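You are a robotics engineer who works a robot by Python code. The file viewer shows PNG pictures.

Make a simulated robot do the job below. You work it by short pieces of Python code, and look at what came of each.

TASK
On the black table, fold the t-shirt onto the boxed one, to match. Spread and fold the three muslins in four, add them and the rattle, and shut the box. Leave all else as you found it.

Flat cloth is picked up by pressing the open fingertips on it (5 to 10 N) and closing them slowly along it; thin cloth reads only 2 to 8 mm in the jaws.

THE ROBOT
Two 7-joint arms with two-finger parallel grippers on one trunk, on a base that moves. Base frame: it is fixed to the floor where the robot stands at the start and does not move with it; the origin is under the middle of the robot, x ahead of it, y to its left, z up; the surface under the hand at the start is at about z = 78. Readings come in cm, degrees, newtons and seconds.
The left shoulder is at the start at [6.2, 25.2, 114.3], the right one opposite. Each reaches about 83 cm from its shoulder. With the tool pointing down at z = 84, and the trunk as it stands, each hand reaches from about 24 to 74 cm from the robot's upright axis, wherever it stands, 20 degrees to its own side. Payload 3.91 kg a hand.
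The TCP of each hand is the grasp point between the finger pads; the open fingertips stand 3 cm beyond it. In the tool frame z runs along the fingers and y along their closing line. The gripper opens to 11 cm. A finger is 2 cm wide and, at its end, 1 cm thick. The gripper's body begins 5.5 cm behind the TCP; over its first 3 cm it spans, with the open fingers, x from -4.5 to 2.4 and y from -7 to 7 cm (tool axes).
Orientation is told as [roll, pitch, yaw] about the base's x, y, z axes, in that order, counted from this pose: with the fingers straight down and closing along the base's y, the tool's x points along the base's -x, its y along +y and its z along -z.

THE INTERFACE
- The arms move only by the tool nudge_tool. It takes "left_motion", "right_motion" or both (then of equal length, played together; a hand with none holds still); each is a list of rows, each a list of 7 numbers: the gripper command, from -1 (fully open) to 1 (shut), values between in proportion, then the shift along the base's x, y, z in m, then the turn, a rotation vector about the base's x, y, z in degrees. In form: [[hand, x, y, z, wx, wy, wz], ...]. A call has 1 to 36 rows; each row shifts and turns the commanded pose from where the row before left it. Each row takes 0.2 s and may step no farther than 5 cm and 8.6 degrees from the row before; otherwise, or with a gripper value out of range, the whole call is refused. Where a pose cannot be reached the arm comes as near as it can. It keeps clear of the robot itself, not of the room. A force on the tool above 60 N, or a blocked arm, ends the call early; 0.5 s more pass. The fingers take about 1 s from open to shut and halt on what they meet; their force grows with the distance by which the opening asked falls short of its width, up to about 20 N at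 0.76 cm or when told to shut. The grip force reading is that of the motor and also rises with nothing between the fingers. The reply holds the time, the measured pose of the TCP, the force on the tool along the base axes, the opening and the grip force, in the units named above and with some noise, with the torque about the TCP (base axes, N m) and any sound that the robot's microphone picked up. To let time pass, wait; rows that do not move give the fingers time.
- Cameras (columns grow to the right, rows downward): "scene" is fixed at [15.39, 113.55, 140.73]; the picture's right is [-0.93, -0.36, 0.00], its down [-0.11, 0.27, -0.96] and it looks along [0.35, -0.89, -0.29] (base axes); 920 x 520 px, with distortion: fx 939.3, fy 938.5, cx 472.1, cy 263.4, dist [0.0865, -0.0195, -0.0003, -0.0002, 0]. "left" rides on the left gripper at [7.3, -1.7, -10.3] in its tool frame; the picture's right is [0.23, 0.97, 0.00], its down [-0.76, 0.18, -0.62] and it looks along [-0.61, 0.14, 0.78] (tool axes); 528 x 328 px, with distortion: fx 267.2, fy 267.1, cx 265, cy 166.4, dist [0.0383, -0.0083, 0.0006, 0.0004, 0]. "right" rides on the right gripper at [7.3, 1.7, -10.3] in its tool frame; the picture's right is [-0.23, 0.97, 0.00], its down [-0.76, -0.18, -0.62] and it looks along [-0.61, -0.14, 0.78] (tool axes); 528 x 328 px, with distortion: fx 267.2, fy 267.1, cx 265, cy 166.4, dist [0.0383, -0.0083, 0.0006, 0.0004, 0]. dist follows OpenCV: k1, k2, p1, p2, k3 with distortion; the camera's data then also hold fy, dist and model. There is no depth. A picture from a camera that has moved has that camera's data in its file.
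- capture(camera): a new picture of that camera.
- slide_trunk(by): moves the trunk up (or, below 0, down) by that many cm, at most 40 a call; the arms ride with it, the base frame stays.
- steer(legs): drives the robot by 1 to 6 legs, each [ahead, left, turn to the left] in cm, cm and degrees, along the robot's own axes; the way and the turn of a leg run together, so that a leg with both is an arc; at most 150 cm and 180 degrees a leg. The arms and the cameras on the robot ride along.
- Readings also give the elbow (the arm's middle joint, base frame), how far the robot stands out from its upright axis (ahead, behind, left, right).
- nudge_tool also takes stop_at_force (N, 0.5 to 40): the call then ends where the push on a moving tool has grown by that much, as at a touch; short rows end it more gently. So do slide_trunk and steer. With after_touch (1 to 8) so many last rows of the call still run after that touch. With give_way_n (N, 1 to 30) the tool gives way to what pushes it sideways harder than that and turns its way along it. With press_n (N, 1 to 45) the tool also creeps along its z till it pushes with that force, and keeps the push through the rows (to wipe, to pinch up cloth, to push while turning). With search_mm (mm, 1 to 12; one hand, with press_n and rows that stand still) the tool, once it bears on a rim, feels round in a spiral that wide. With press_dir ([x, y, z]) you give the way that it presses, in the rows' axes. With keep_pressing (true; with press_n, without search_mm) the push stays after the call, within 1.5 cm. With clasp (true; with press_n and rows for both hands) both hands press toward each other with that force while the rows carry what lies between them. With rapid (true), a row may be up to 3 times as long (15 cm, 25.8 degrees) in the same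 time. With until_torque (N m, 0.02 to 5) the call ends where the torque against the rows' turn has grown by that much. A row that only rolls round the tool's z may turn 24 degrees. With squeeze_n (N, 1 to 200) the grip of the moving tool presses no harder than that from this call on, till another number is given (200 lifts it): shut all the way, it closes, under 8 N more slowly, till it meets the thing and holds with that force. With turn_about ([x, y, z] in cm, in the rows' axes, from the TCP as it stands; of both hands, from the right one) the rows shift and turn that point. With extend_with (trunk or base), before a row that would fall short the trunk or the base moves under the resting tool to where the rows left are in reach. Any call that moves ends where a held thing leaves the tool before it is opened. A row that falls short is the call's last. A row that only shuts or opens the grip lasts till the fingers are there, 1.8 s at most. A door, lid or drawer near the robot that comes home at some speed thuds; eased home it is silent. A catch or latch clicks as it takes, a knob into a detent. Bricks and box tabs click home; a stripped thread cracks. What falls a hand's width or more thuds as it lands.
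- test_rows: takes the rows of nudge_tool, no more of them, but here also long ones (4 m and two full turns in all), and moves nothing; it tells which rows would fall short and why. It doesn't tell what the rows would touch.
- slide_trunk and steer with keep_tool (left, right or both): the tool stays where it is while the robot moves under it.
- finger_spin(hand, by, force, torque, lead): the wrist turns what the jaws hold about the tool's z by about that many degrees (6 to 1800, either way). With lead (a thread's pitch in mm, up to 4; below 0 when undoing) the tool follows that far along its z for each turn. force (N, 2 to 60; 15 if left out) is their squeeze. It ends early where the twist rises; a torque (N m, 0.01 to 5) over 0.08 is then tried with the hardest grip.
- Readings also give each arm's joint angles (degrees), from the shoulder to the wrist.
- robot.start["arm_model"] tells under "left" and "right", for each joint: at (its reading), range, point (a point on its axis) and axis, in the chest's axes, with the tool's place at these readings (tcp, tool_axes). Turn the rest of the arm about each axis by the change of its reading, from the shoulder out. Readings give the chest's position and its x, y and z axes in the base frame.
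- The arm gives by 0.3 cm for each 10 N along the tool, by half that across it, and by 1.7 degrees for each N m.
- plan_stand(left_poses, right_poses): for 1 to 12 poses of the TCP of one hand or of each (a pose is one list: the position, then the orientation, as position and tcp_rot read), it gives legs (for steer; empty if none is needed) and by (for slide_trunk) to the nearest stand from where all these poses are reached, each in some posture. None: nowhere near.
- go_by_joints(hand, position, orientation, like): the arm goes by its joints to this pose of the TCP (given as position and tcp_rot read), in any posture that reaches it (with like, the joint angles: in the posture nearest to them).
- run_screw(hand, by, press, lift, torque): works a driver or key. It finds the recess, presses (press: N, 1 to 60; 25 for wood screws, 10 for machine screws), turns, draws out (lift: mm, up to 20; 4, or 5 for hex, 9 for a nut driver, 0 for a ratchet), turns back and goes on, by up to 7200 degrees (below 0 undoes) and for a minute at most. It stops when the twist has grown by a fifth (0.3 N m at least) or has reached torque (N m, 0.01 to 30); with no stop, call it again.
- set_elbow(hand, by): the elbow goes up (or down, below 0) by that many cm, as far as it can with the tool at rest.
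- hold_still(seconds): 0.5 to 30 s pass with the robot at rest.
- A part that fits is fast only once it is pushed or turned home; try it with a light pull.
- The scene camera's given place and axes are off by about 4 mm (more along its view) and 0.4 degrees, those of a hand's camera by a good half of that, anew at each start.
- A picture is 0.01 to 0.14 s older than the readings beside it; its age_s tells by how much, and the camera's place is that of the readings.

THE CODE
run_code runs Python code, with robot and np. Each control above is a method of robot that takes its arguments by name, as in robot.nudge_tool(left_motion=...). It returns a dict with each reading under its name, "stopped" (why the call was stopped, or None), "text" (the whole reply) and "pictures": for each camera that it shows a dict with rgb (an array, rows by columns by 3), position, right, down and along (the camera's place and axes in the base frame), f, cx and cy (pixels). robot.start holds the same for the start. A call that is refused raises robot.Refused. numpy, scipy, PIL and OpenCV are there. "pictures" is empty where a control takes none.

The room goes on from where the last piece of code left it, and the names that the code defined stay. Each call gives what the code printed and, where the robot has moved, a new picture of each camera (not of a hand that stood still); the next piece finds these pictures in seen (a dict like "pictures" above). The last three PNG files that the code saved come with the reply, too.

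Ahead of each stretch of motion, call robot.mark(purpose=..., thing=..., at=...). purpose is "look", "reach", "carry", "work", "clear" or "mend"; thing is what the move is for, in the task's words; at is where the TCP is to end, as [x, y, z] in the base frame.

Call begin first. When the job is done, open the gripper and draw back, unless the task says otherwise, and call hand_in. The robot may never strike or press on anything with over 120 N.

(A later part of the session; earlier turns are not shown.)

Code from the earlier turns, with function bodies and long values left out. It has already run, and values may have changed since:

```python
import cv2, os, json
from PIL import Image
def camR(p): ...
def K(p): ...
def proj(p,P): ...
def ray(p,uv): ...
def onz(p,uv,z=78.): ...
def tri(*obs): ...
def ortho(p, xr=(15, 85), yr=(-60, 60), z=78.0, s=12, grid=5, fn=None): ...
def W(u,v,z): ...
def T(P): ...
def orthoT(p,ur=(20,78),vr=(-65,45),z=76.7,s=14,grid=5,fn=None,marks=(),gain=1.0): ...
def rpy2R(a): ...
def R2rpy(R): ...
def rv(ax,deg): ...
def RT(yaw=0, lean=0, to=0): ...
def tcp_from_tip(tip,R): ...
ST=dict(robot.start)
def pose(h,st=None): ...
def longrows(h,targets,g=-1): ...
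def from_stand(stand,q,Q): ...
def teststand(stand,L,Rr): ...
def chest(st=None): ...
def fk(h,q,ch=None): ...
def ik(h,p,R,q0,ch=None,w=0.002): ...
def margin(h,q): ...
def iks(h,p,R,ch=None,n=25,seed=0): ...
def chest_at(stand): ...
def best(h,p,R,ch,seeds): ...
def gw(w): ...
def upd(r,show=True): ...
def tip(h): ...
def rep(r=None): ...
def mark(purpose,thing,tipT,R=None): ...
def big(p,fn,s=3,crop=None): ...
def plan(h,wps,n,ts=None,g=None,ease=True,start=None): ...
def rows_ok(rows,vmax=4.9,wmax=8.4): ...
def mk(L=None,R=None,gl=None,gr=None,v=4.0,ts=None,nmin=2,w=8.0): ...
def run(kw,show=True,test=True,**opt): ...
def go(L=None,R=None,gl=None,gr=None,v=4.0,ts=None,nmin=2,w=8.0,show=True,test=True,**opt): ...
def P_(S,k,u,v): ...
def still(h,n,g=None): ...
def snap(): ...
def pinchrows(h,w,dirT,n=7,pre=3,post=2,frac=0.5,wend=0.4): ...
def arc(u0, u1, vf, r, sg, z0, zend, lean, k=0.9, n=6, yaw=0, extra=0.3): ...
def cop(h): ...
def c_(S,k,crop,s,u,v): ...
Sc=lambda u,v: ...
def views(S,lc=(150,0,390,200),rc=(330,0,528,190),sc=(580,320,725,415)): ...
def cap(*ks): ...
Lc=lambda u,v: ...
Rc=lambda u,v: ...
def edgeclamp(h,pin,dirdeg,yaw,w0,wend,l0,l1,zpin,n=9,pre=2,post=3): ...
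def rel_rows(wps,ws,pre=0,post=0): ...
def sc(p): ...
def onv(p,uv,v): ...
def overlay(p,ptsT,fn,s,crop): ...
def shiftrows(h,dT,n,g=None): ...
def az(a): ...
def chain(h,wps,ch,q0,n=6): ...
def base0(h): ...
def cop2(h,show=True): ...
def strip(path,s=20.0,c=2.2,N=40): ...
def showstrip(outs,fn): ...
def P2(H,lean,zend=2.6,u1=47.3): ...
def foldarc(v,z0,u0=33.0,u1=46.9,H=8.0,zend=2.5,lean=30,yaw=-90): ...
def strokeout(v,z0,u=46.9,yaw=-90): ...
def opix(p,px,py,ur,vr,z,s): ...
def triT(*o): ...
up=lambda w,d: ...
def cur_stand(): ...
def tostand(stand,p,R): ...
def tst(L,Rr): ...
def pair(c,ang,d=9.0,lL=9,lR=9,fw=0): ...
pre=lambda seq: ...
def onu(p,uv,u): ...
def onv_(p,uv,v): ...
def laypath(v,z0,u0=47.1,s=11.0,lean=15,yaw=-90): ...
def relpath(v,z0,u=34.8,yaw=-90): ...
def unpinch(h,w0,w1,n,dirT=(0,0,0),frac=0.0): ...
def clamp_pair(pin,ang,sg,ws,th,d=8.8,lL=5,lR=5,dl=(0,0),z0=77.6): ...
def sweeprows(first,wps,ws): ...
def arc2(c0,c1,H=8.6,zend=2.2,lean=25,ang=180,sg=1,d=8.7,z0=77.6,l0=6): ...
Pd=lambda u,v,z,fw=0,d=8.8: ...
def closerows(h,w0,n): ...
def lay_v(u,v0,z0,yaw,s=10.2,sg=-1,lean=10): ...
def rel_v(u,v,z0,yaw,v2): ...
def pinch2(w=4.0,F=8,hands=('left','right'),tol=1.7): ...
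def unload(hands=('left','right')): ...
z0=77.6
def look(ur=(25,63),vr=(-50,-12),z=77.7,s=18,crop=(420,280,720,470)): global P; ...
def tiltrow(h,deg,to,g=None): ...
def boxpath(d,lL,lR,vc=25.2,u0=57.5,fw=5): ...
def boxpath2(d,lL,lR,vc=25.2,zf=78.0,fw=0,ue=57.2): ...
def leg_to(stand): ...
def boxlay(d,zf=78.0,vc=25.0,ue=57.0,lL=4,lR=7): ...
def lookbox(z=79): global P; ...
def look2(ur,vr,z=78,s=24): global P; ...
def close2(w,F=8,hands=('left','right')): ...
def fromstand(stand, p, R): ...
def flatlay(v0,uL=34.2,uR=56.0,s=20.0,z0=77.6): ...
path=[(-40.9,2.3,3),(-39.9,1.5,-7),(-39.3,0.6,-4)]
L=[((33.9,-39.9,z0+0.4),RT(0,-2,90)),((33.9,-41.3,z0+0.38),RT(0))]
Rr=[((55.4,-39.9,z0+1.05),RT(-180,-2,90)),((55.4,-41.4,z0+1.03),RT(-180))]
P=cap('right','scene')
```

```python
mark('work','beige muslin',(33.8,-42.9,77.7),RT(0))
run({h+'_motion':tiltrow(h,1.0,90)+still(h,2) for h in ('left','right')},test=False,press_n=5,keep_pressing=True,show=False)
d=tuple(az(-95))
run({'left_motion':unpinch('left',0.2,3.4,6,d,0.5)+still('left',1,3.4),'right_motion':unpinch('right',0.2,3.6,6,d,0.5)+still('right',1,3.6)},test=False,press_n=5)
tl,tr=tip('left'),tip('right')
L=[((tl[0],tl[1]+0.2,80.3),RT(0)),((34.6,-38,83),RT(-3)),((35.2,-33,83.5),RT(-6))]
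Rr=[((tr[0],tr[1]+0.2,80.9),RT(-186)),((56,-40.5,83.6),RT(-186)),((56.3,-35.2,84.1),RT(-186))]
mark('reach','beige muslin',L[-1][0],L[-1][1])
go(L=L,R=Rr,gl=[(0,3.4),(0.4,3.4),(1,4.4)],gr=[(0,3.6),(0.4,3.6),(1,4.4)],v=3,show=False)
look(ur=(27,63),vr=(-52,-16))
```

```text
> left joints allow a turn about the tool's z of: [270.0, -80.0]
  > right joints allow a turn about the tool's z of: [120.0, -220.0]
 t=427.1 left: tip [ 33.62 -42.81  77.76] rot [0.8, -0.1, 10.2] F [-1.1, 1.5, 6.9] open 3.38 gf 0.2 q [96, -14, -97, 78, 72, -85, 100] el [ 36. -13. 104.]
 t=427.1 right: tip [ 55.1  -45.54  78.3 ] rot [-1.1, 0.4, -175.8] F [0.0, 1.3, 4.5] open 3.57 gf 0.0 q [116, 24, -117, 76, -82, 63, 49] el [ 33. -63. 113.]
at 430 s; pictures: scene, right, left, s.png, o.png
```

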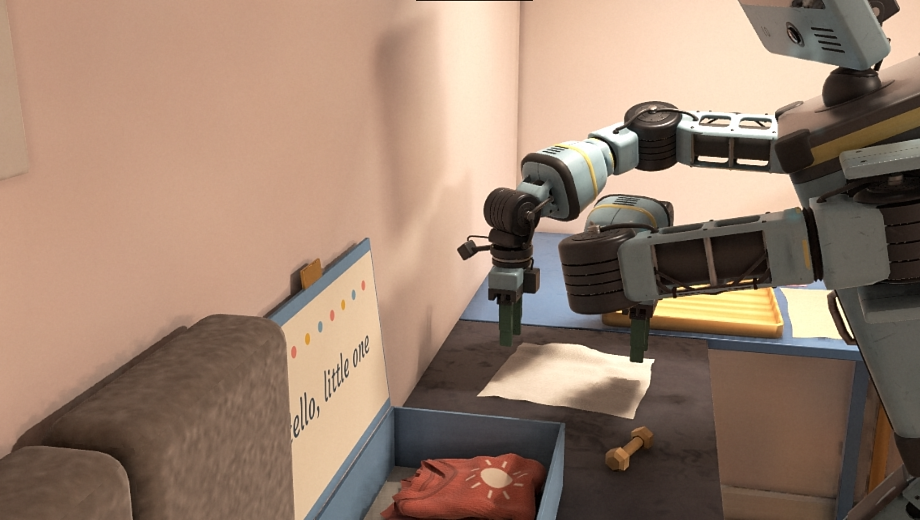

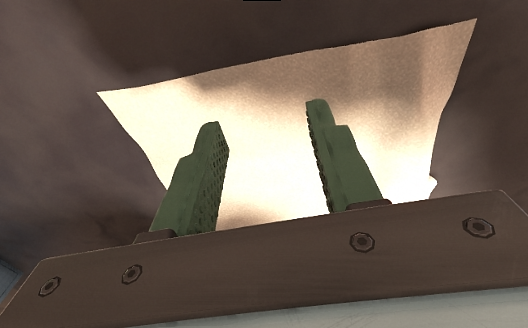

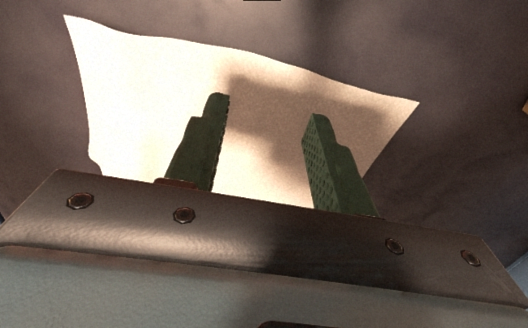

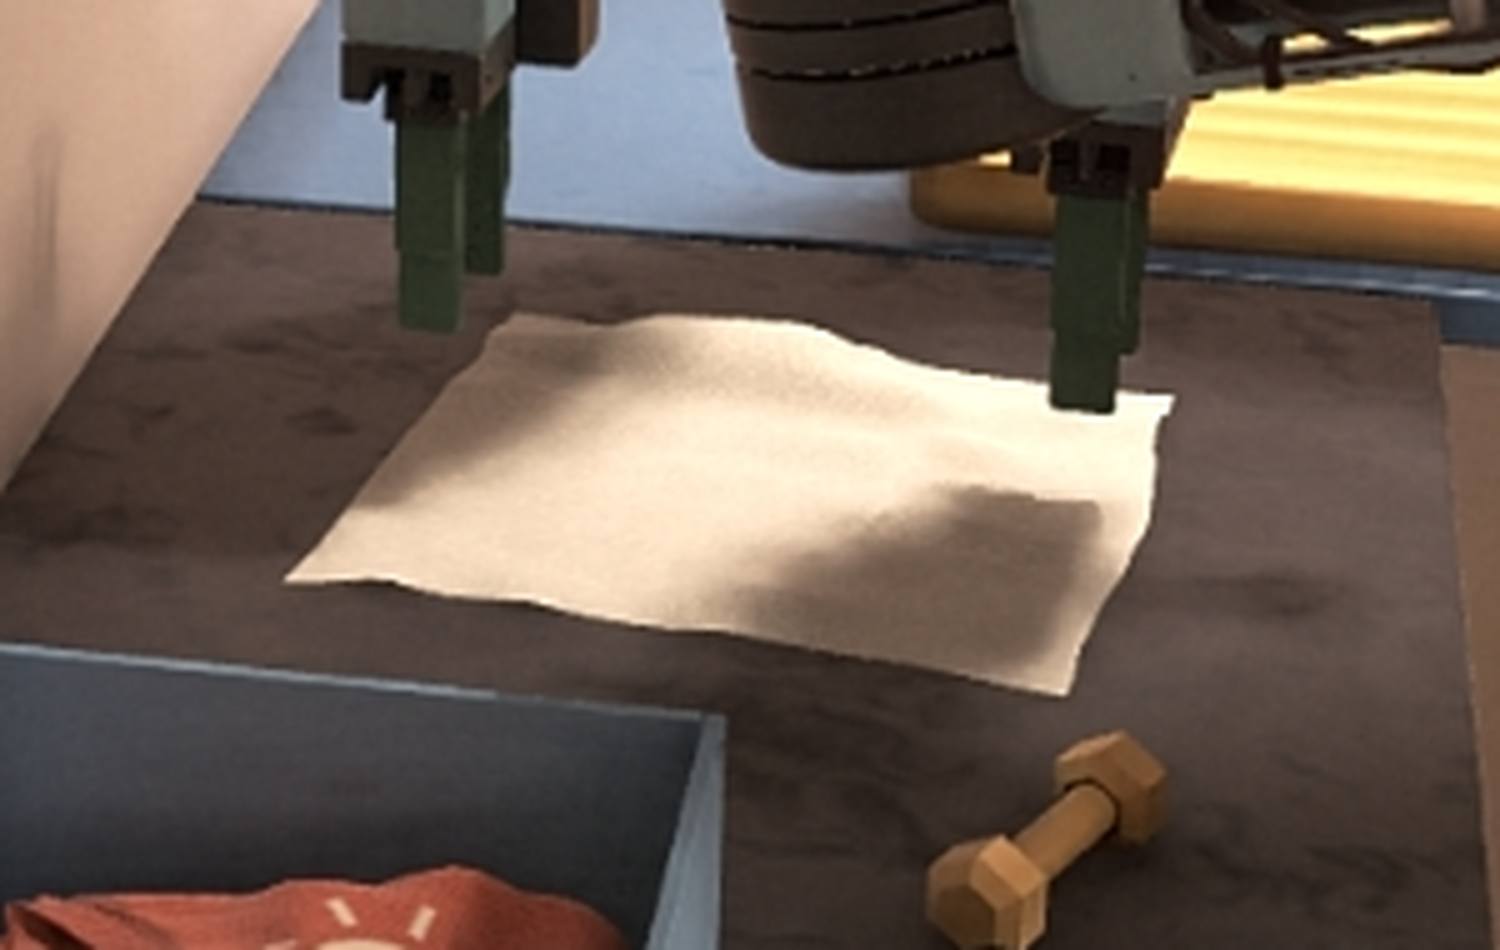

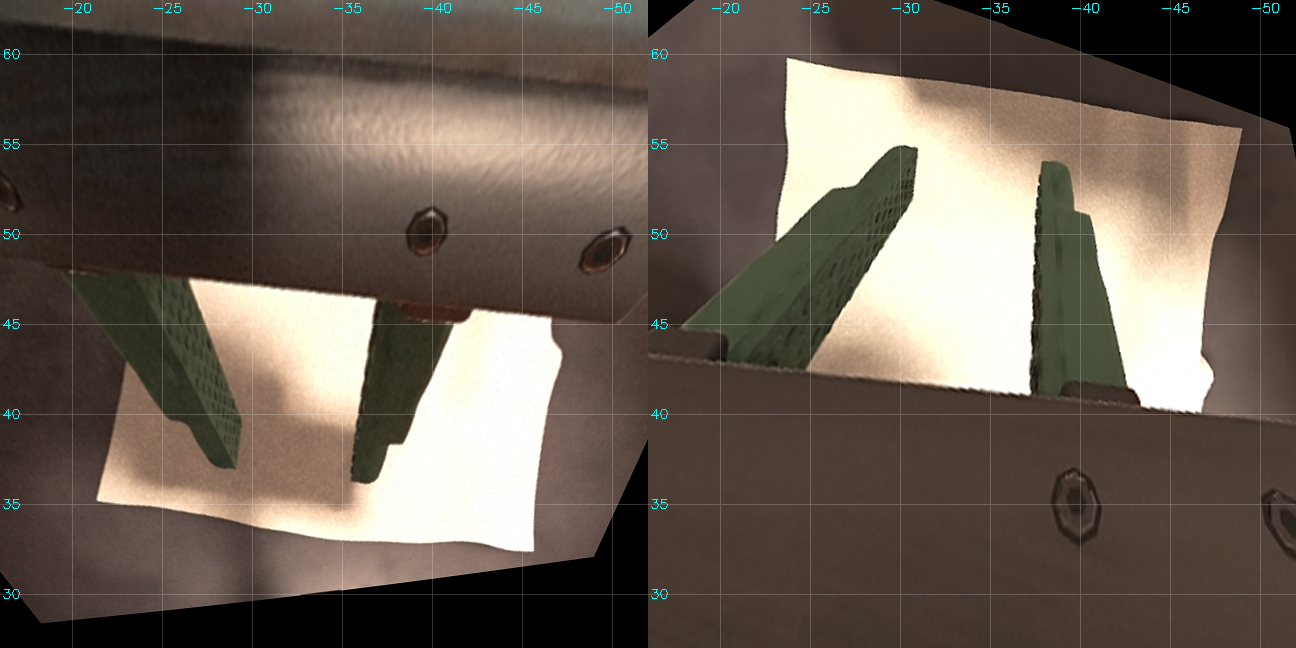

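```python
def level(hands,F,tol,cs):
    for it in range(3):
        if max(abs(c) for c in cs.values())<tol: break
        kw={}
        for h in hands:
            y=T(pose(h)[1][:,1]); a=np.degrees(np.arctan2(y[1],y[0])); c=cs[h]
            deg=0 if abs(c)<0.8 else (0.22*c if abs(c)<2.0 else np.sign(c)*0.6)
            kw[h+'_motion']=tiltrow(h,deg,a)+still(h,2)
        run(kw,test=False,press_n=F,keep_pressing=True,show=False)
        cs={h:cop2(h) for h in hands}
    return max(abs(c) for c in cs.values())<tol
def pinch3(w=4.4,F=8,hands=('left','right'),tol=1.6,n=7):
    for h in hands: base0(h)
    run({h+'_motion':still(h,5) for h in hands},show=False,test=False,press_n=F,keep_pressing=True)
    if not level(hands,F,tol,{h:cop2(h) for h in hands}): return False
    run({h+'_motion':unpinch(h,w,1.3,n)+[[1.,0,0,0,0,0,0] for _ in range(2)] for h in hands},test=False,press_n=F,show=False)
    print([(ST[h+'_opening'],ST[h+'_gripper_force'],ST['time']) for h in hands])
    if min(ST[h+'_gripper_force'] for h in hands)<12: unload(hands)
    return True
a=((34.2,-35.05,78.45),RT(-6.5)); b=((56.4,-37.6,79.05),RT(-186.5,0.4,84))
mark('reach','beige muslin',(34.2,-35.05,77.7),a[1])
go(L=[up(a,1.5),a],R=[up(b,1.5),b],gl=4.4,gr=4.4,v=2.5,show=False)
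print(pinch3(4.4))
look(ur=(27,63),vr=(-52,-16))
```

```text
left CoP along tool y (az 84) -0.52 tool x -0.11 F [0.8 1.9 9.9] tip [ 34.2  -35.08  77.73]
right CoP along tool y (az -97) 0.9 tool x 0.39 F [ 0.6 -2.   9.6] tip [ 56.42 -37.58  78.29]
[(0.41, 2.0, 440.3), (0.49, 2.6, 440.3)]
[(0.2, 20.1, np.float64(77.77), 441.2), (0.2, 20.2, np.float64(78.3), 441.2)]
True
at 441 s; pictures: scene, right, left, s.png, o.png
```

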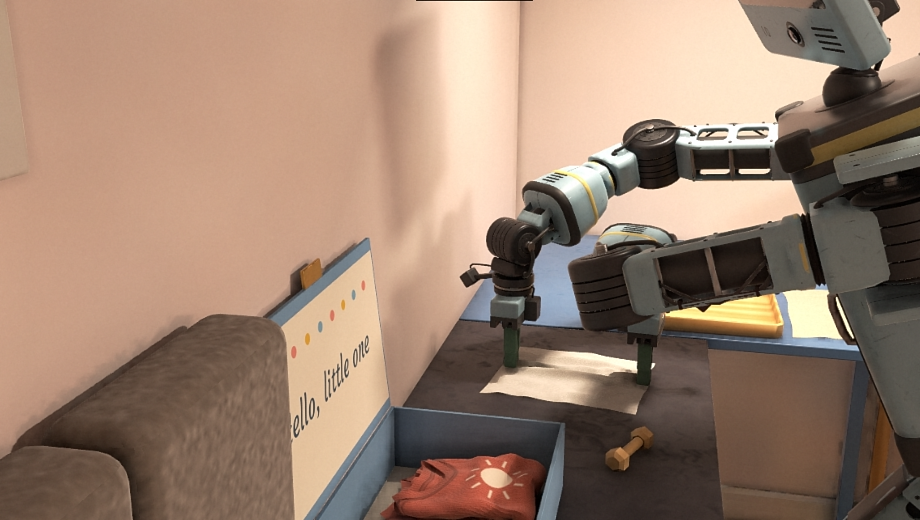

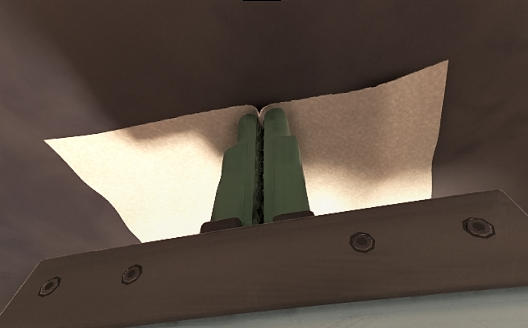

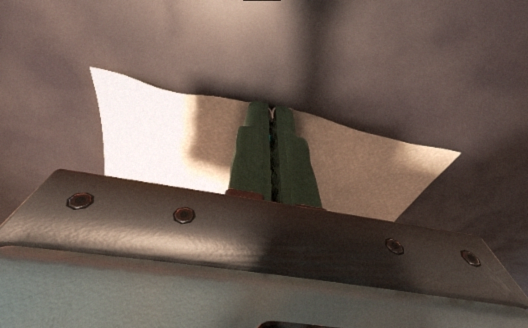

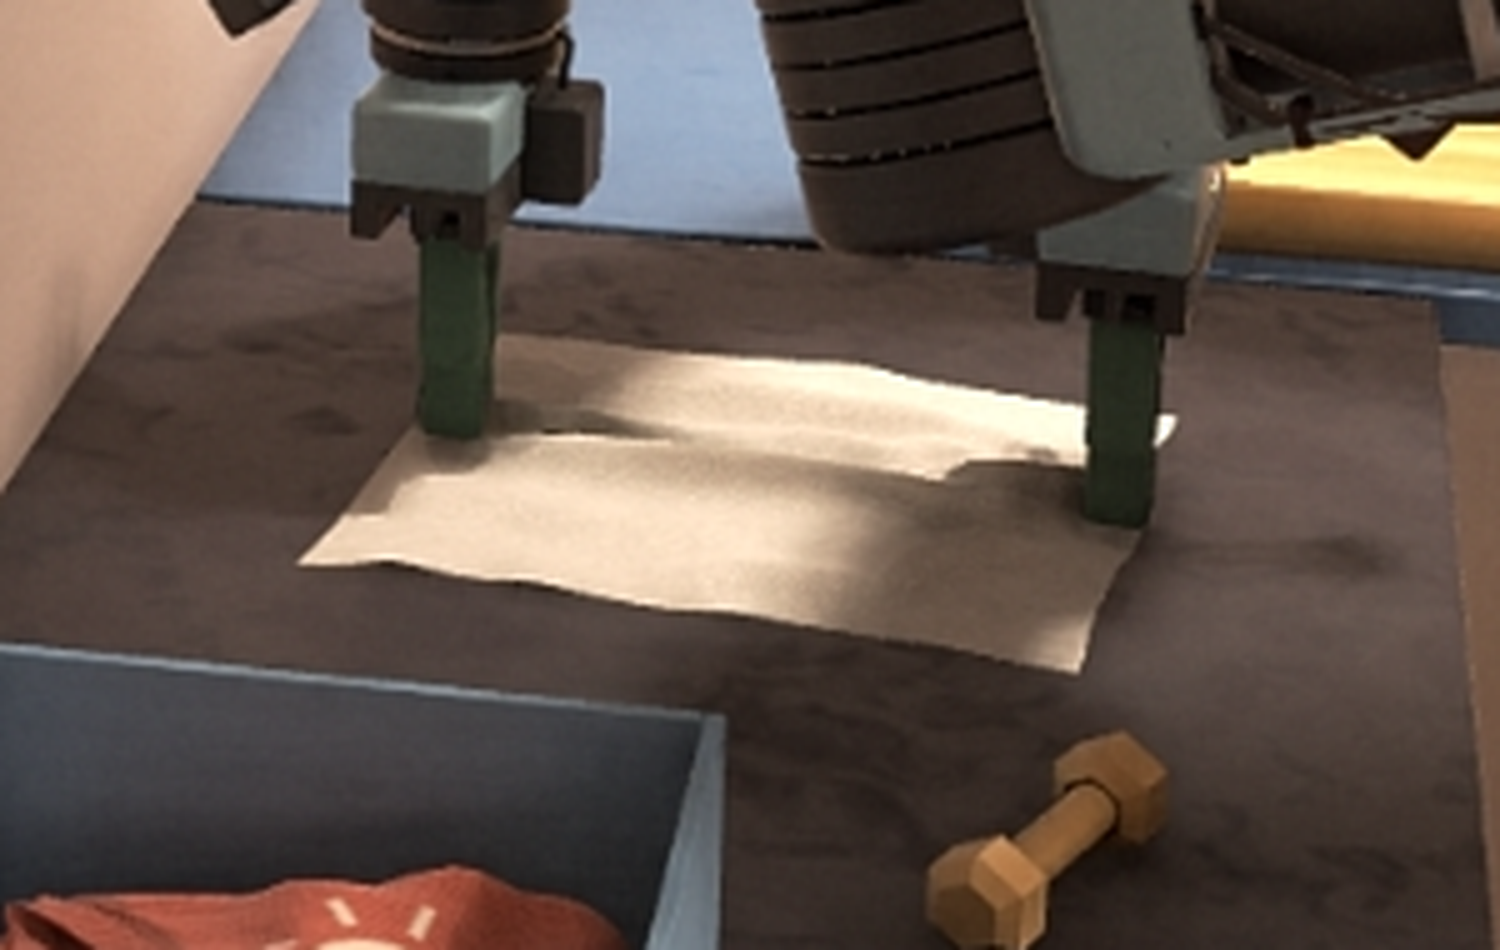

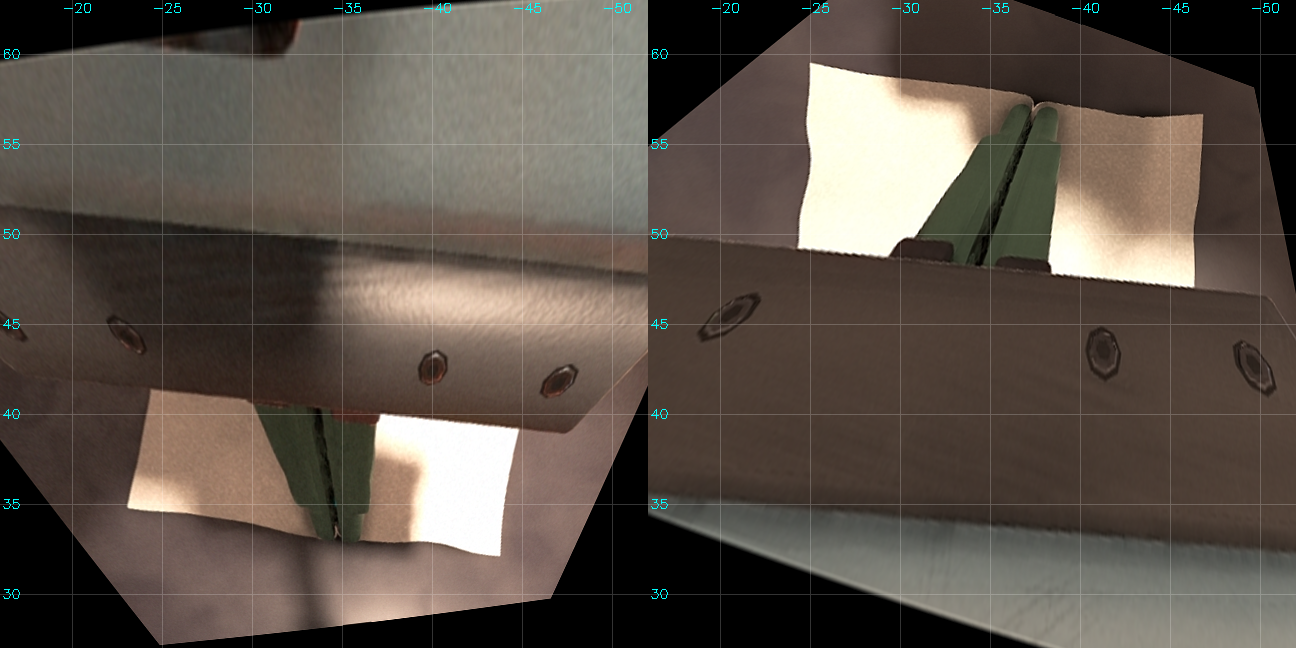

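```python
def foldlay(cL,cR,yaw0,v0,uL,uR,s=12.0):
    path=[(v0,s+1.3,0),(v0+2.0,s+0.1,1),(v0+7.0,6.3,6),(v0+s-0.4,2.1,10),(v0+s+1.5,0.9,10)]
    L=[((cL[0],cL[1],z0+3),RT(yaw0)),(((cL[0]+uL)/2,(cL[1]+v0)/2,z0+9),RT(yaw0/2))]+[((uL,v,z0+h),RT(0,l,-90)) for v,h,l in path]
    R_=[((cR[0],cR[1],z0+3.6),RT(yaw0-180)),(((cR[0]+uR)/2,(cR[1]+v0)/2,z0+9.6),RT(yaw0/2-180))]+[((uR,v,z0+h+.6),RT(-180,l,-90)) for v,h,l in path]
    return L,R_
L,Rr=foldlay(tip('left'),tip('right'),-6.5,-37.0,33.9,56.2)
mark('work','beige muslin',L[-1][0],L[-1][1])
go(L=L,R=Rr,v=2.6)
look(ur=(27,63),vr=(-46,-10))
```

```text
> left joints allow a turn about the tool's z of: [300.0, -100.0]
  > right joints allow a turn about the tool's z of: [50.0, -220.0]
 t=445.0 left: tip [ 33.95 -23.56  78.44] rot [-9.9, 0.0, 9.8] F [-0.7, -0.5, 0.2] open 0.2 gf 20.1 q [94, 27, -95, 121, 63, -78, 102] el [ 38.  11. 103.]
 t=445.0 right: tip [ 56.23 -23.51  78.89] rot [9.8, 0.1, -170.1] F [-0.5, -0.1, -0.6] open 0.2 gf 20.1 q [109, -17, -115, 38, -82, 78, 50] el [ 35. -40. 110.]
at 445 s; pictures: scene, right, left, s.png, o.png
```

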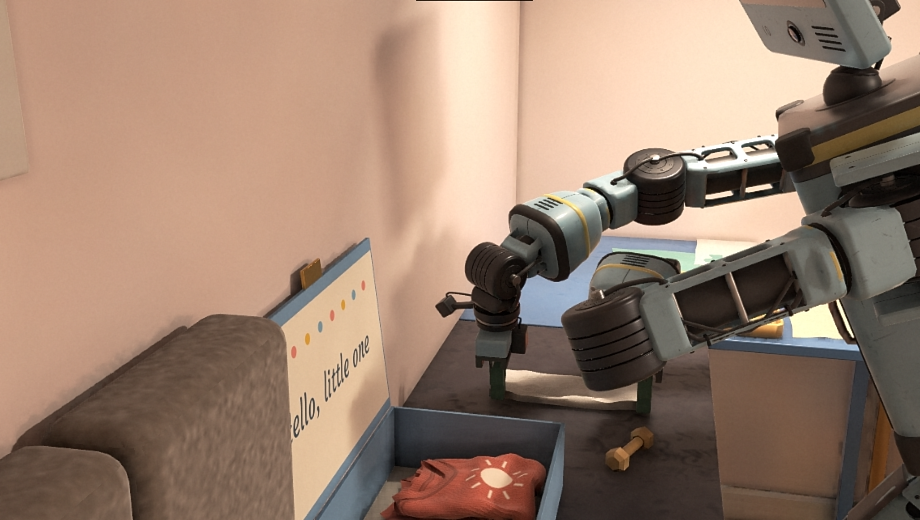

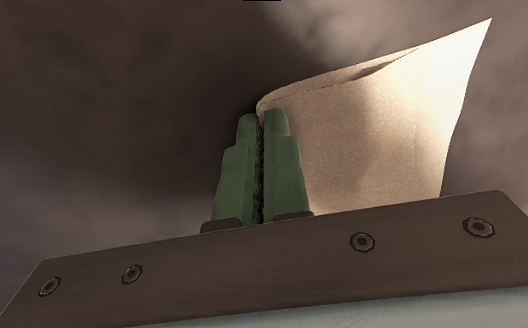

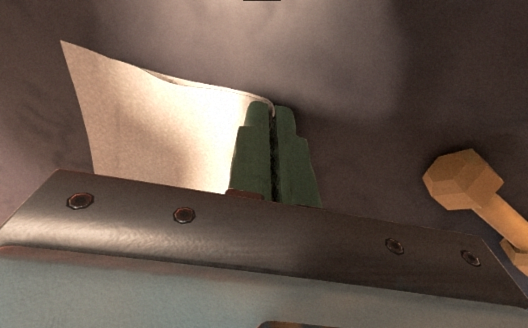

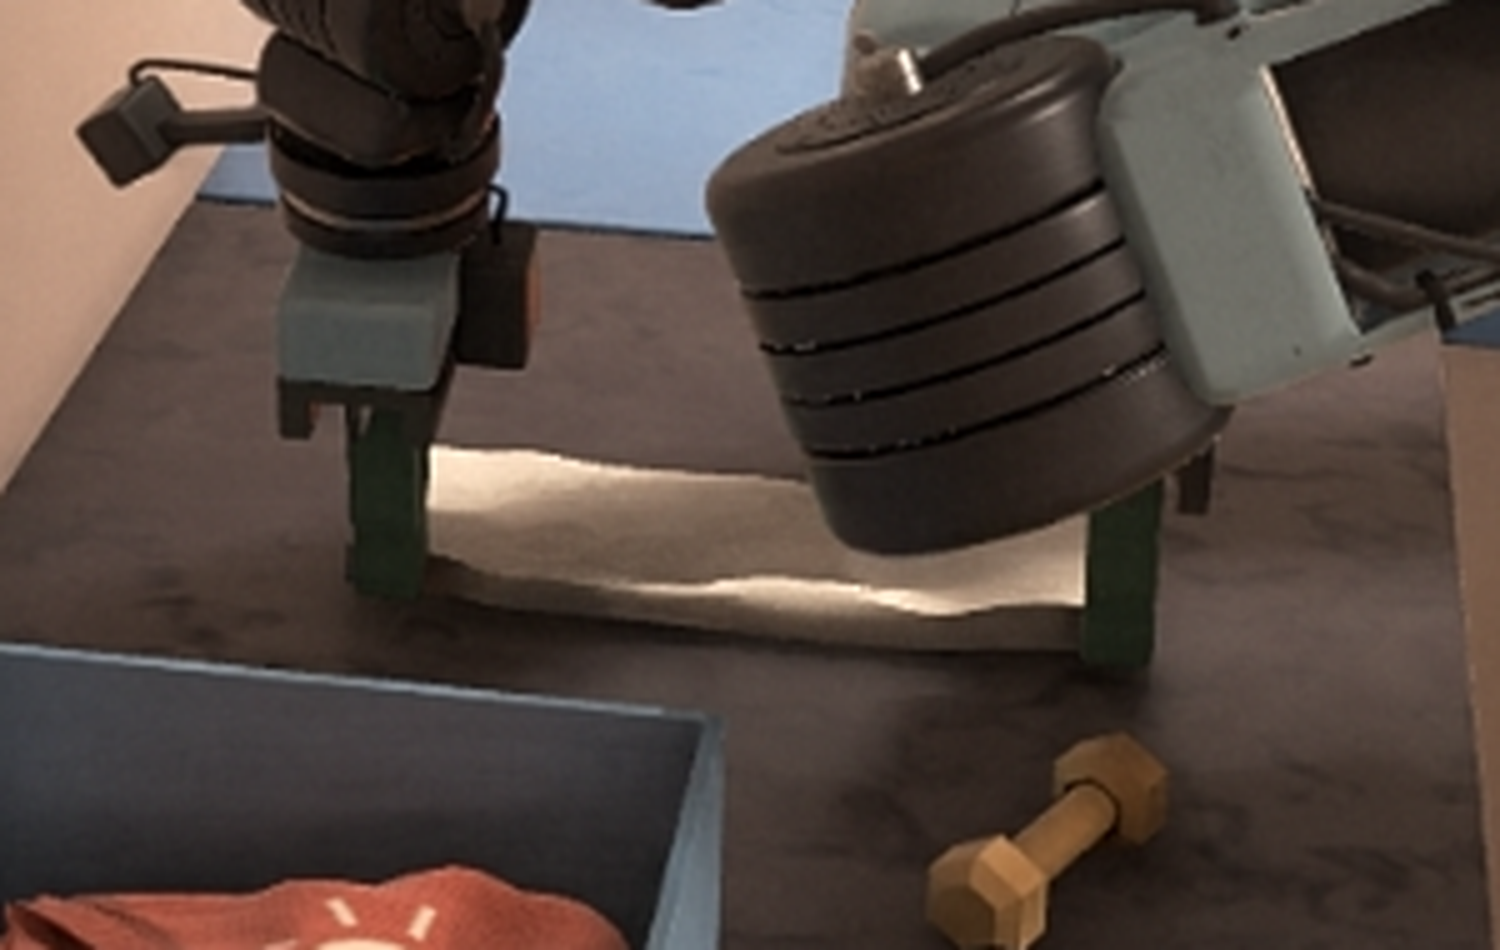

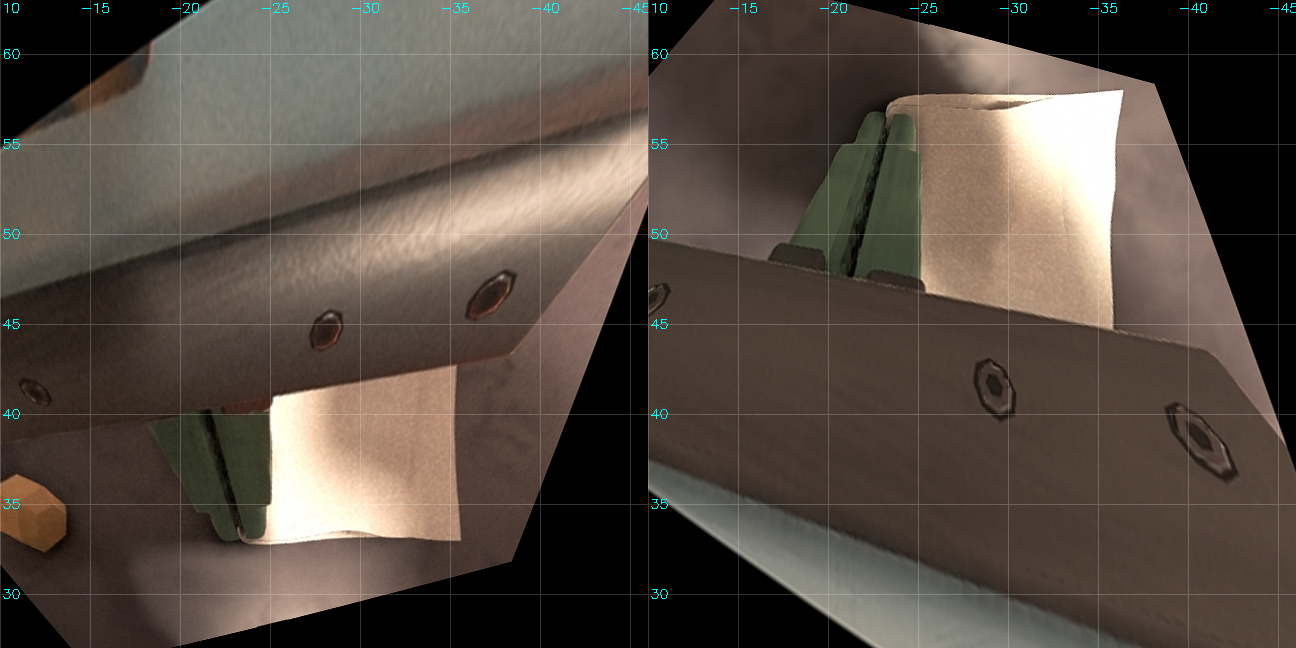

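```python
def enh(im,sig=6,k=5):
    g=cv2.cvtColor(im,cv2.COLOR_RGB2GRAY).astype(np.float32); g=cv2.GaussianBlur(g,(0,0),1.5)
    d=g-cv2.GaussianBlur(g,(0,0),sig)
    return np.clip(im*0.6+k*d[...,None]+30,0,255).astype(np.uint8)
def orthoE(p,ur,vr,z,s):
    a=enh(orthoT(p,ur,vr,z,s,grid=0),s/3)
    for x in range(int(ur[0])+1,int(ur[1])+1):
        if x%2==0: cv2.putText(a,str(x),(2,int((ur[1]-x)*s)+4),0,0.45,(0,255,255),1)
    for y in range(int(vr[0]),int(vr[1])+1):
        c=int((vr[1]-y)*s); cv2.line(a,(c,0),(c,8),(0,255,255),1)
        if y%2==0: cv2.putText(a,str(y),(c-14,22),0,0.45,(0,255,255),1)
    return a
Image.fromarray(np.hstack([orthoE(P['left'],(30,46),(-38,-20),77.8,40),orthoE(P['right'],(44,60),(-38,-20),78.4,40)])).save('o.png')
```

```text
at 445 s; pictures: o.png
```

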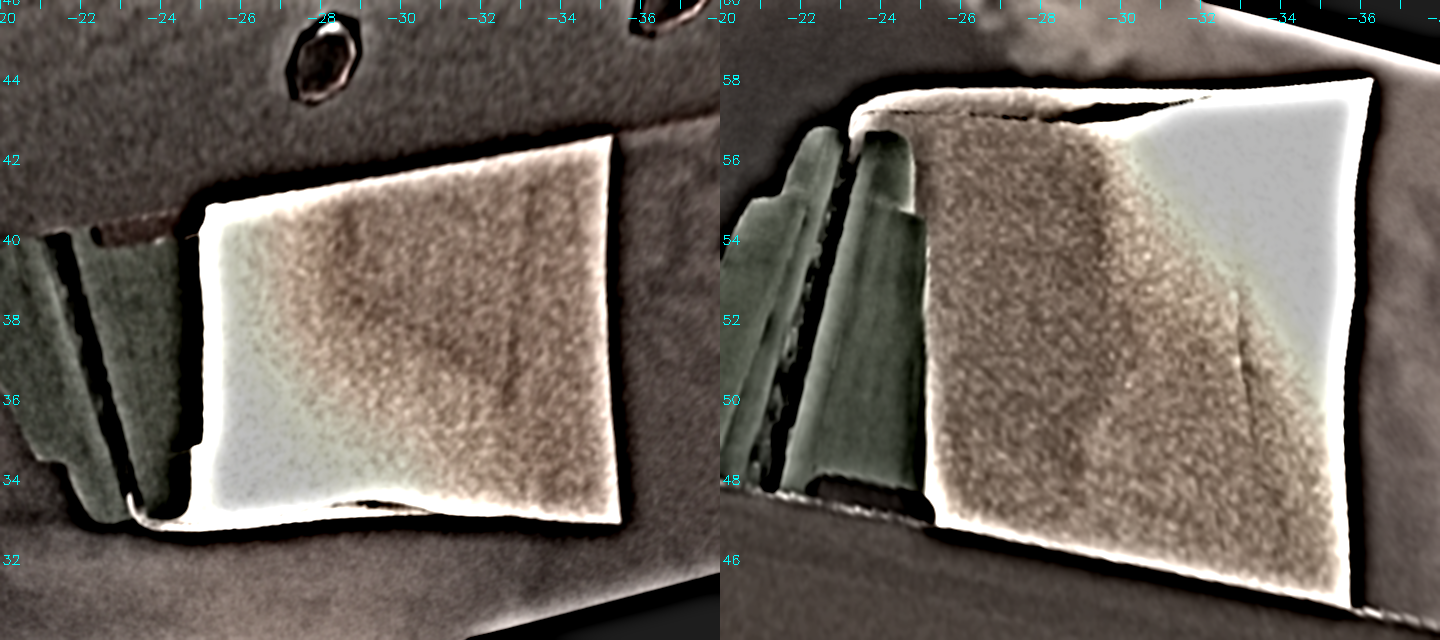

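```python
L=[((33.9,-22.7,z0+1.0),RT(0,8,-90)),((33.9,-22.9,z0+4.2),RT(0,3,-90))]; Rr=[((56.2,-22.7,z0+1.6),RT(-180,8,-90)),((56.2,-22.9,z0+4.8),RT(-180,3,-90))]
for cc,ang,d,z,lL,lR in [((45.1,-25.5),140,17,83,1,3),((45.1,-28.3),90,11.2,82,2,6)]:
    a,b=pair((*cc,z),ang,d,lL,lR,0); L.append(a); Rr.append(b)
mark('reach','beige muslin',L[-1][0],L[-1][1])
g=[(0,0.4),(0.2,3.4),(0.5,3.4),(0.8,4.5),(1,4.5)]
go(L=L,R=Rr,gl=g,gr=g,ts=[0.2,0.38,0.7,1],v=3.2)
look(ur=(28,62),vr=(-42,-14),s=24)
Image.fromarray(orthoE(P['right'],(30,60),(-38,-24),78.4,36)).save('e.png')
```

```text
> left joints allow a turn about the tool's z of: [170.0, -180.0]
  > right joints allow a turn about the tool's z of: [10.0, -330.0]
 t=450.3 left: tip [ 45.04 -22.68  82.  ] rot [0.0, -1.5, -79.8] F [-0.8, -0.3, 0.2] open 4.45 gf 0.1 q [107, 22, -98, 102, 80, -79, -3] el [ 40.   8. 110.]
 t=450.3 right: tip [ 45.07 -33.87  82.72] rot [0.0, -6.2, 100.0] F [-0.5, 0.3, -0.5] open 4.49 gf 0.1 q [123, 22, -117, 101, -86, 59, 160] el [ 33. -62. 117.]
at 450 s; pictures: scene, right, left, s.png, o.png, e.png
```

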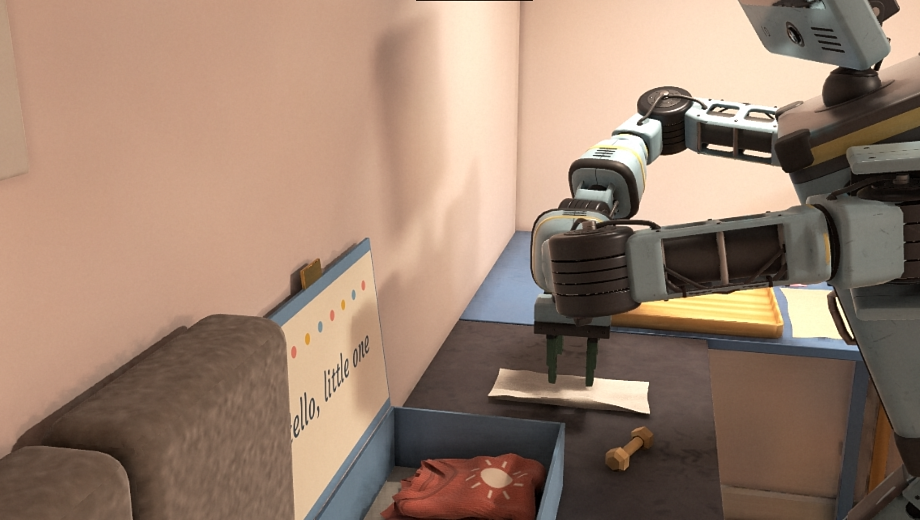

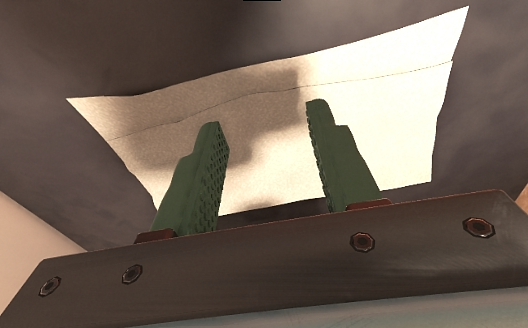

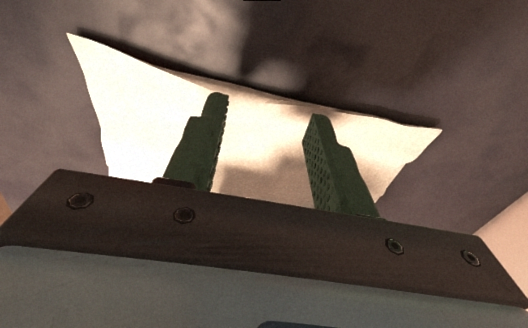

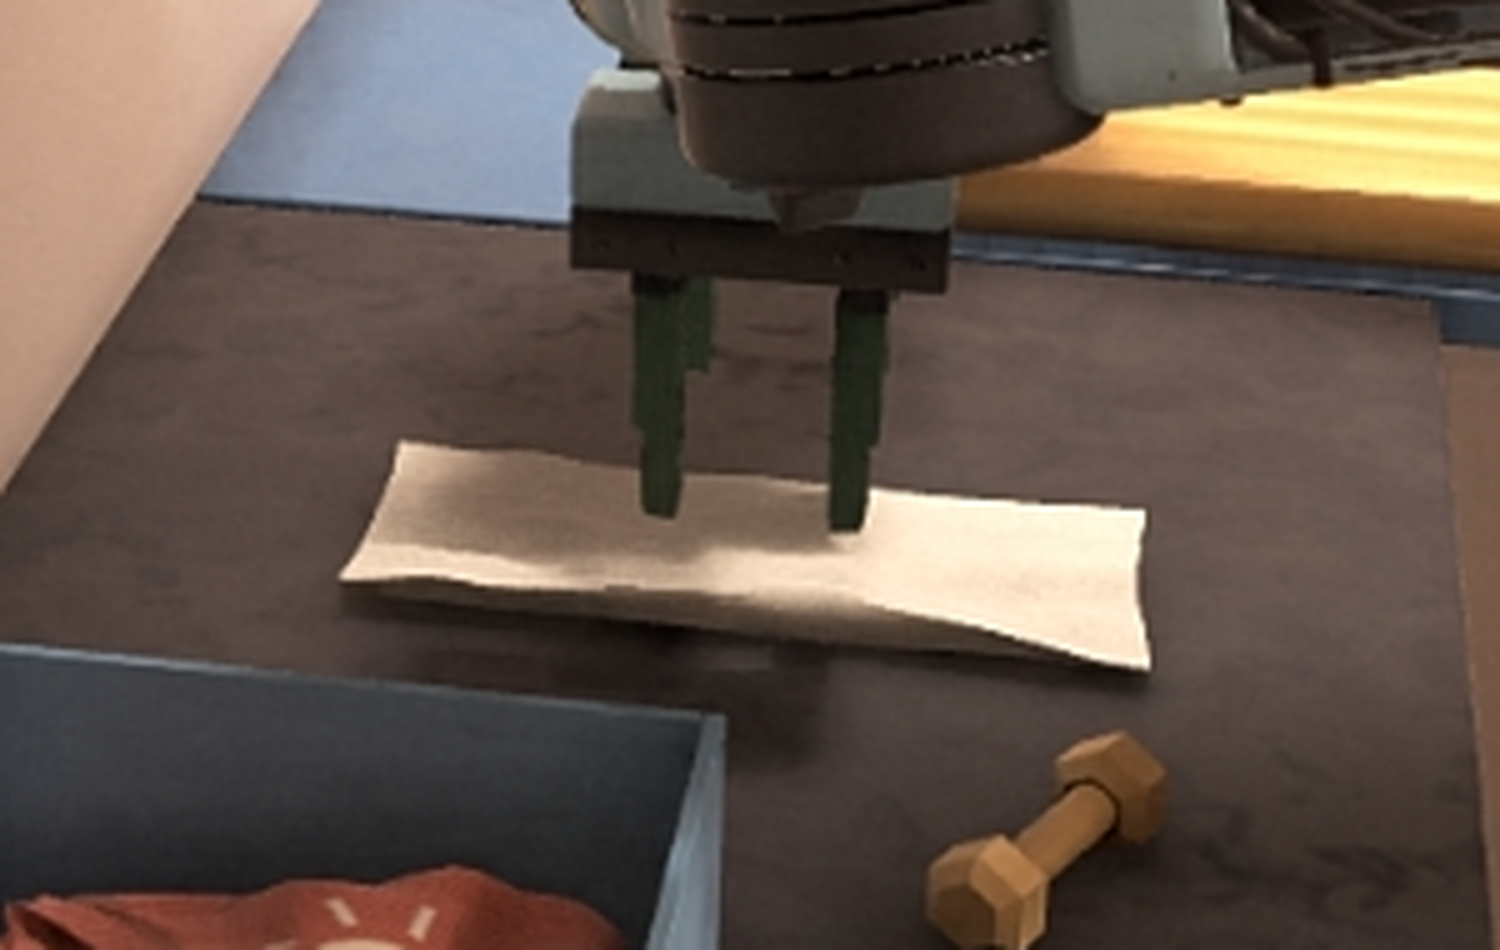

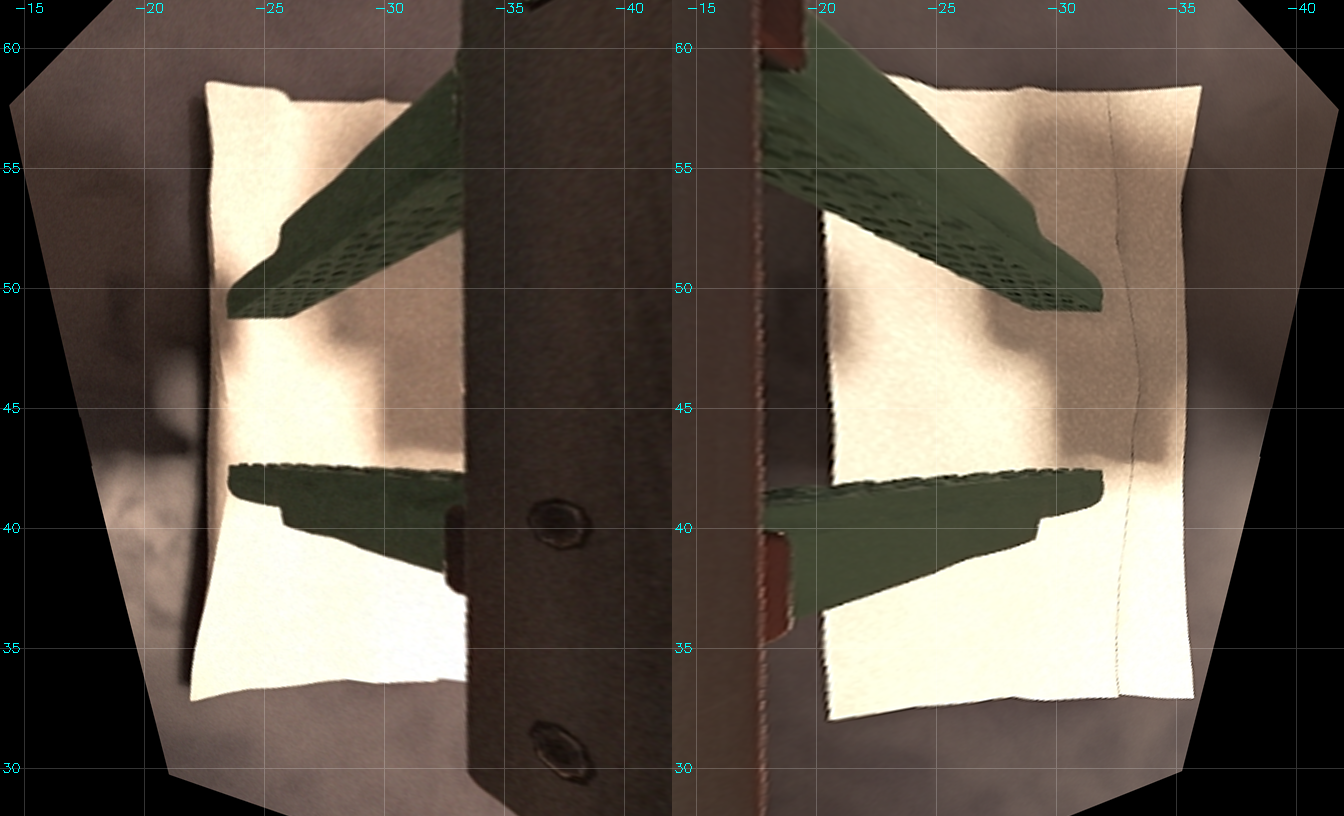

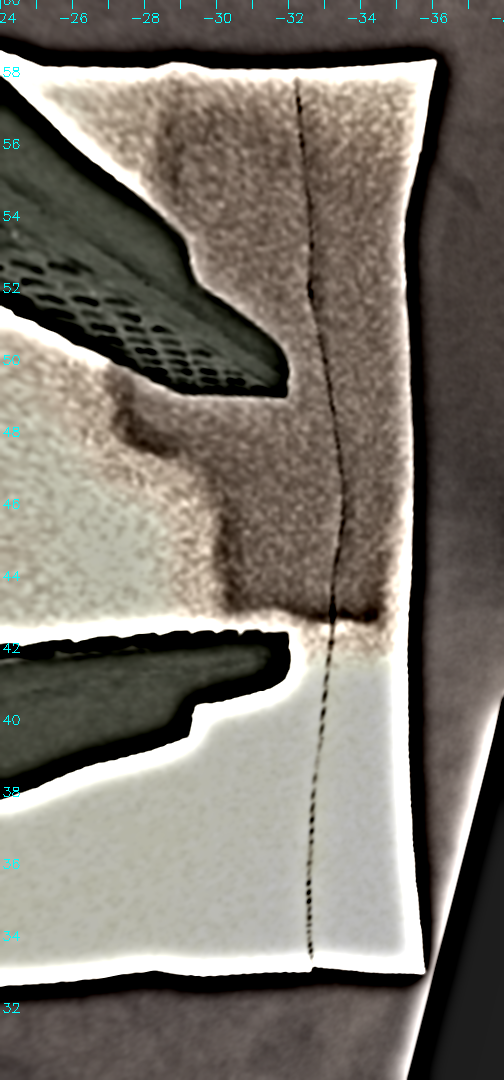

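```python
a,b=pair((45.18,-28.45,78.55),90.5,10.3,2,7,0)
a1,b1=pair((45.18,-28.9,80.2),90.5,10.1,2,7,0)
print(np.round(a[0],2),np.round(b[0],2))
mark('reach','beige muslin',(a[0][0],a[0][1],77.8),a[1])
go(L=[a1,a],R=[b1,b],v=2.0,nmin=4,show=False)
print(pinch3(4.5,tol=1.8,n=6))
look(ur=(28,62),vr=(-42,-14),s=24)
```

```text
[ 45.14 -23.3   78.55] [ 45.22 -33.6   79.15]
left CoP along tool y (az 1) 2.92 tool x 0.08 F [-0.7  1.7  8.3] tip [ 45.2  -23.35  77.66]
right CoP along tool y (az -179) -0.07 tool x 0.92 F [-0.7 -1.3  8.7] tip [ 45.19 -33.51  78.36]
left CoP along tool y (az 1) 0.46 tool x 0.8 F [-0.2  1.1  6.5] tip [ 45.2  -23.35  77.66]
right CoP along tool y (az -180) -0.38 tool x 1.09 F [-0.8 -1.3  7.4] tip [ 45.2  -33.52  78.37]
[(0.87, 17.3, 461.4), (0.49, 4.4, 461.4)]
[(0.26, 5.0, np.float64(77.92), 462.3), (0.41, 3.1, np.float64(78.39), 462.3)]
True
at 462 s; pictures: scene, right, left, s.png, o.png
```

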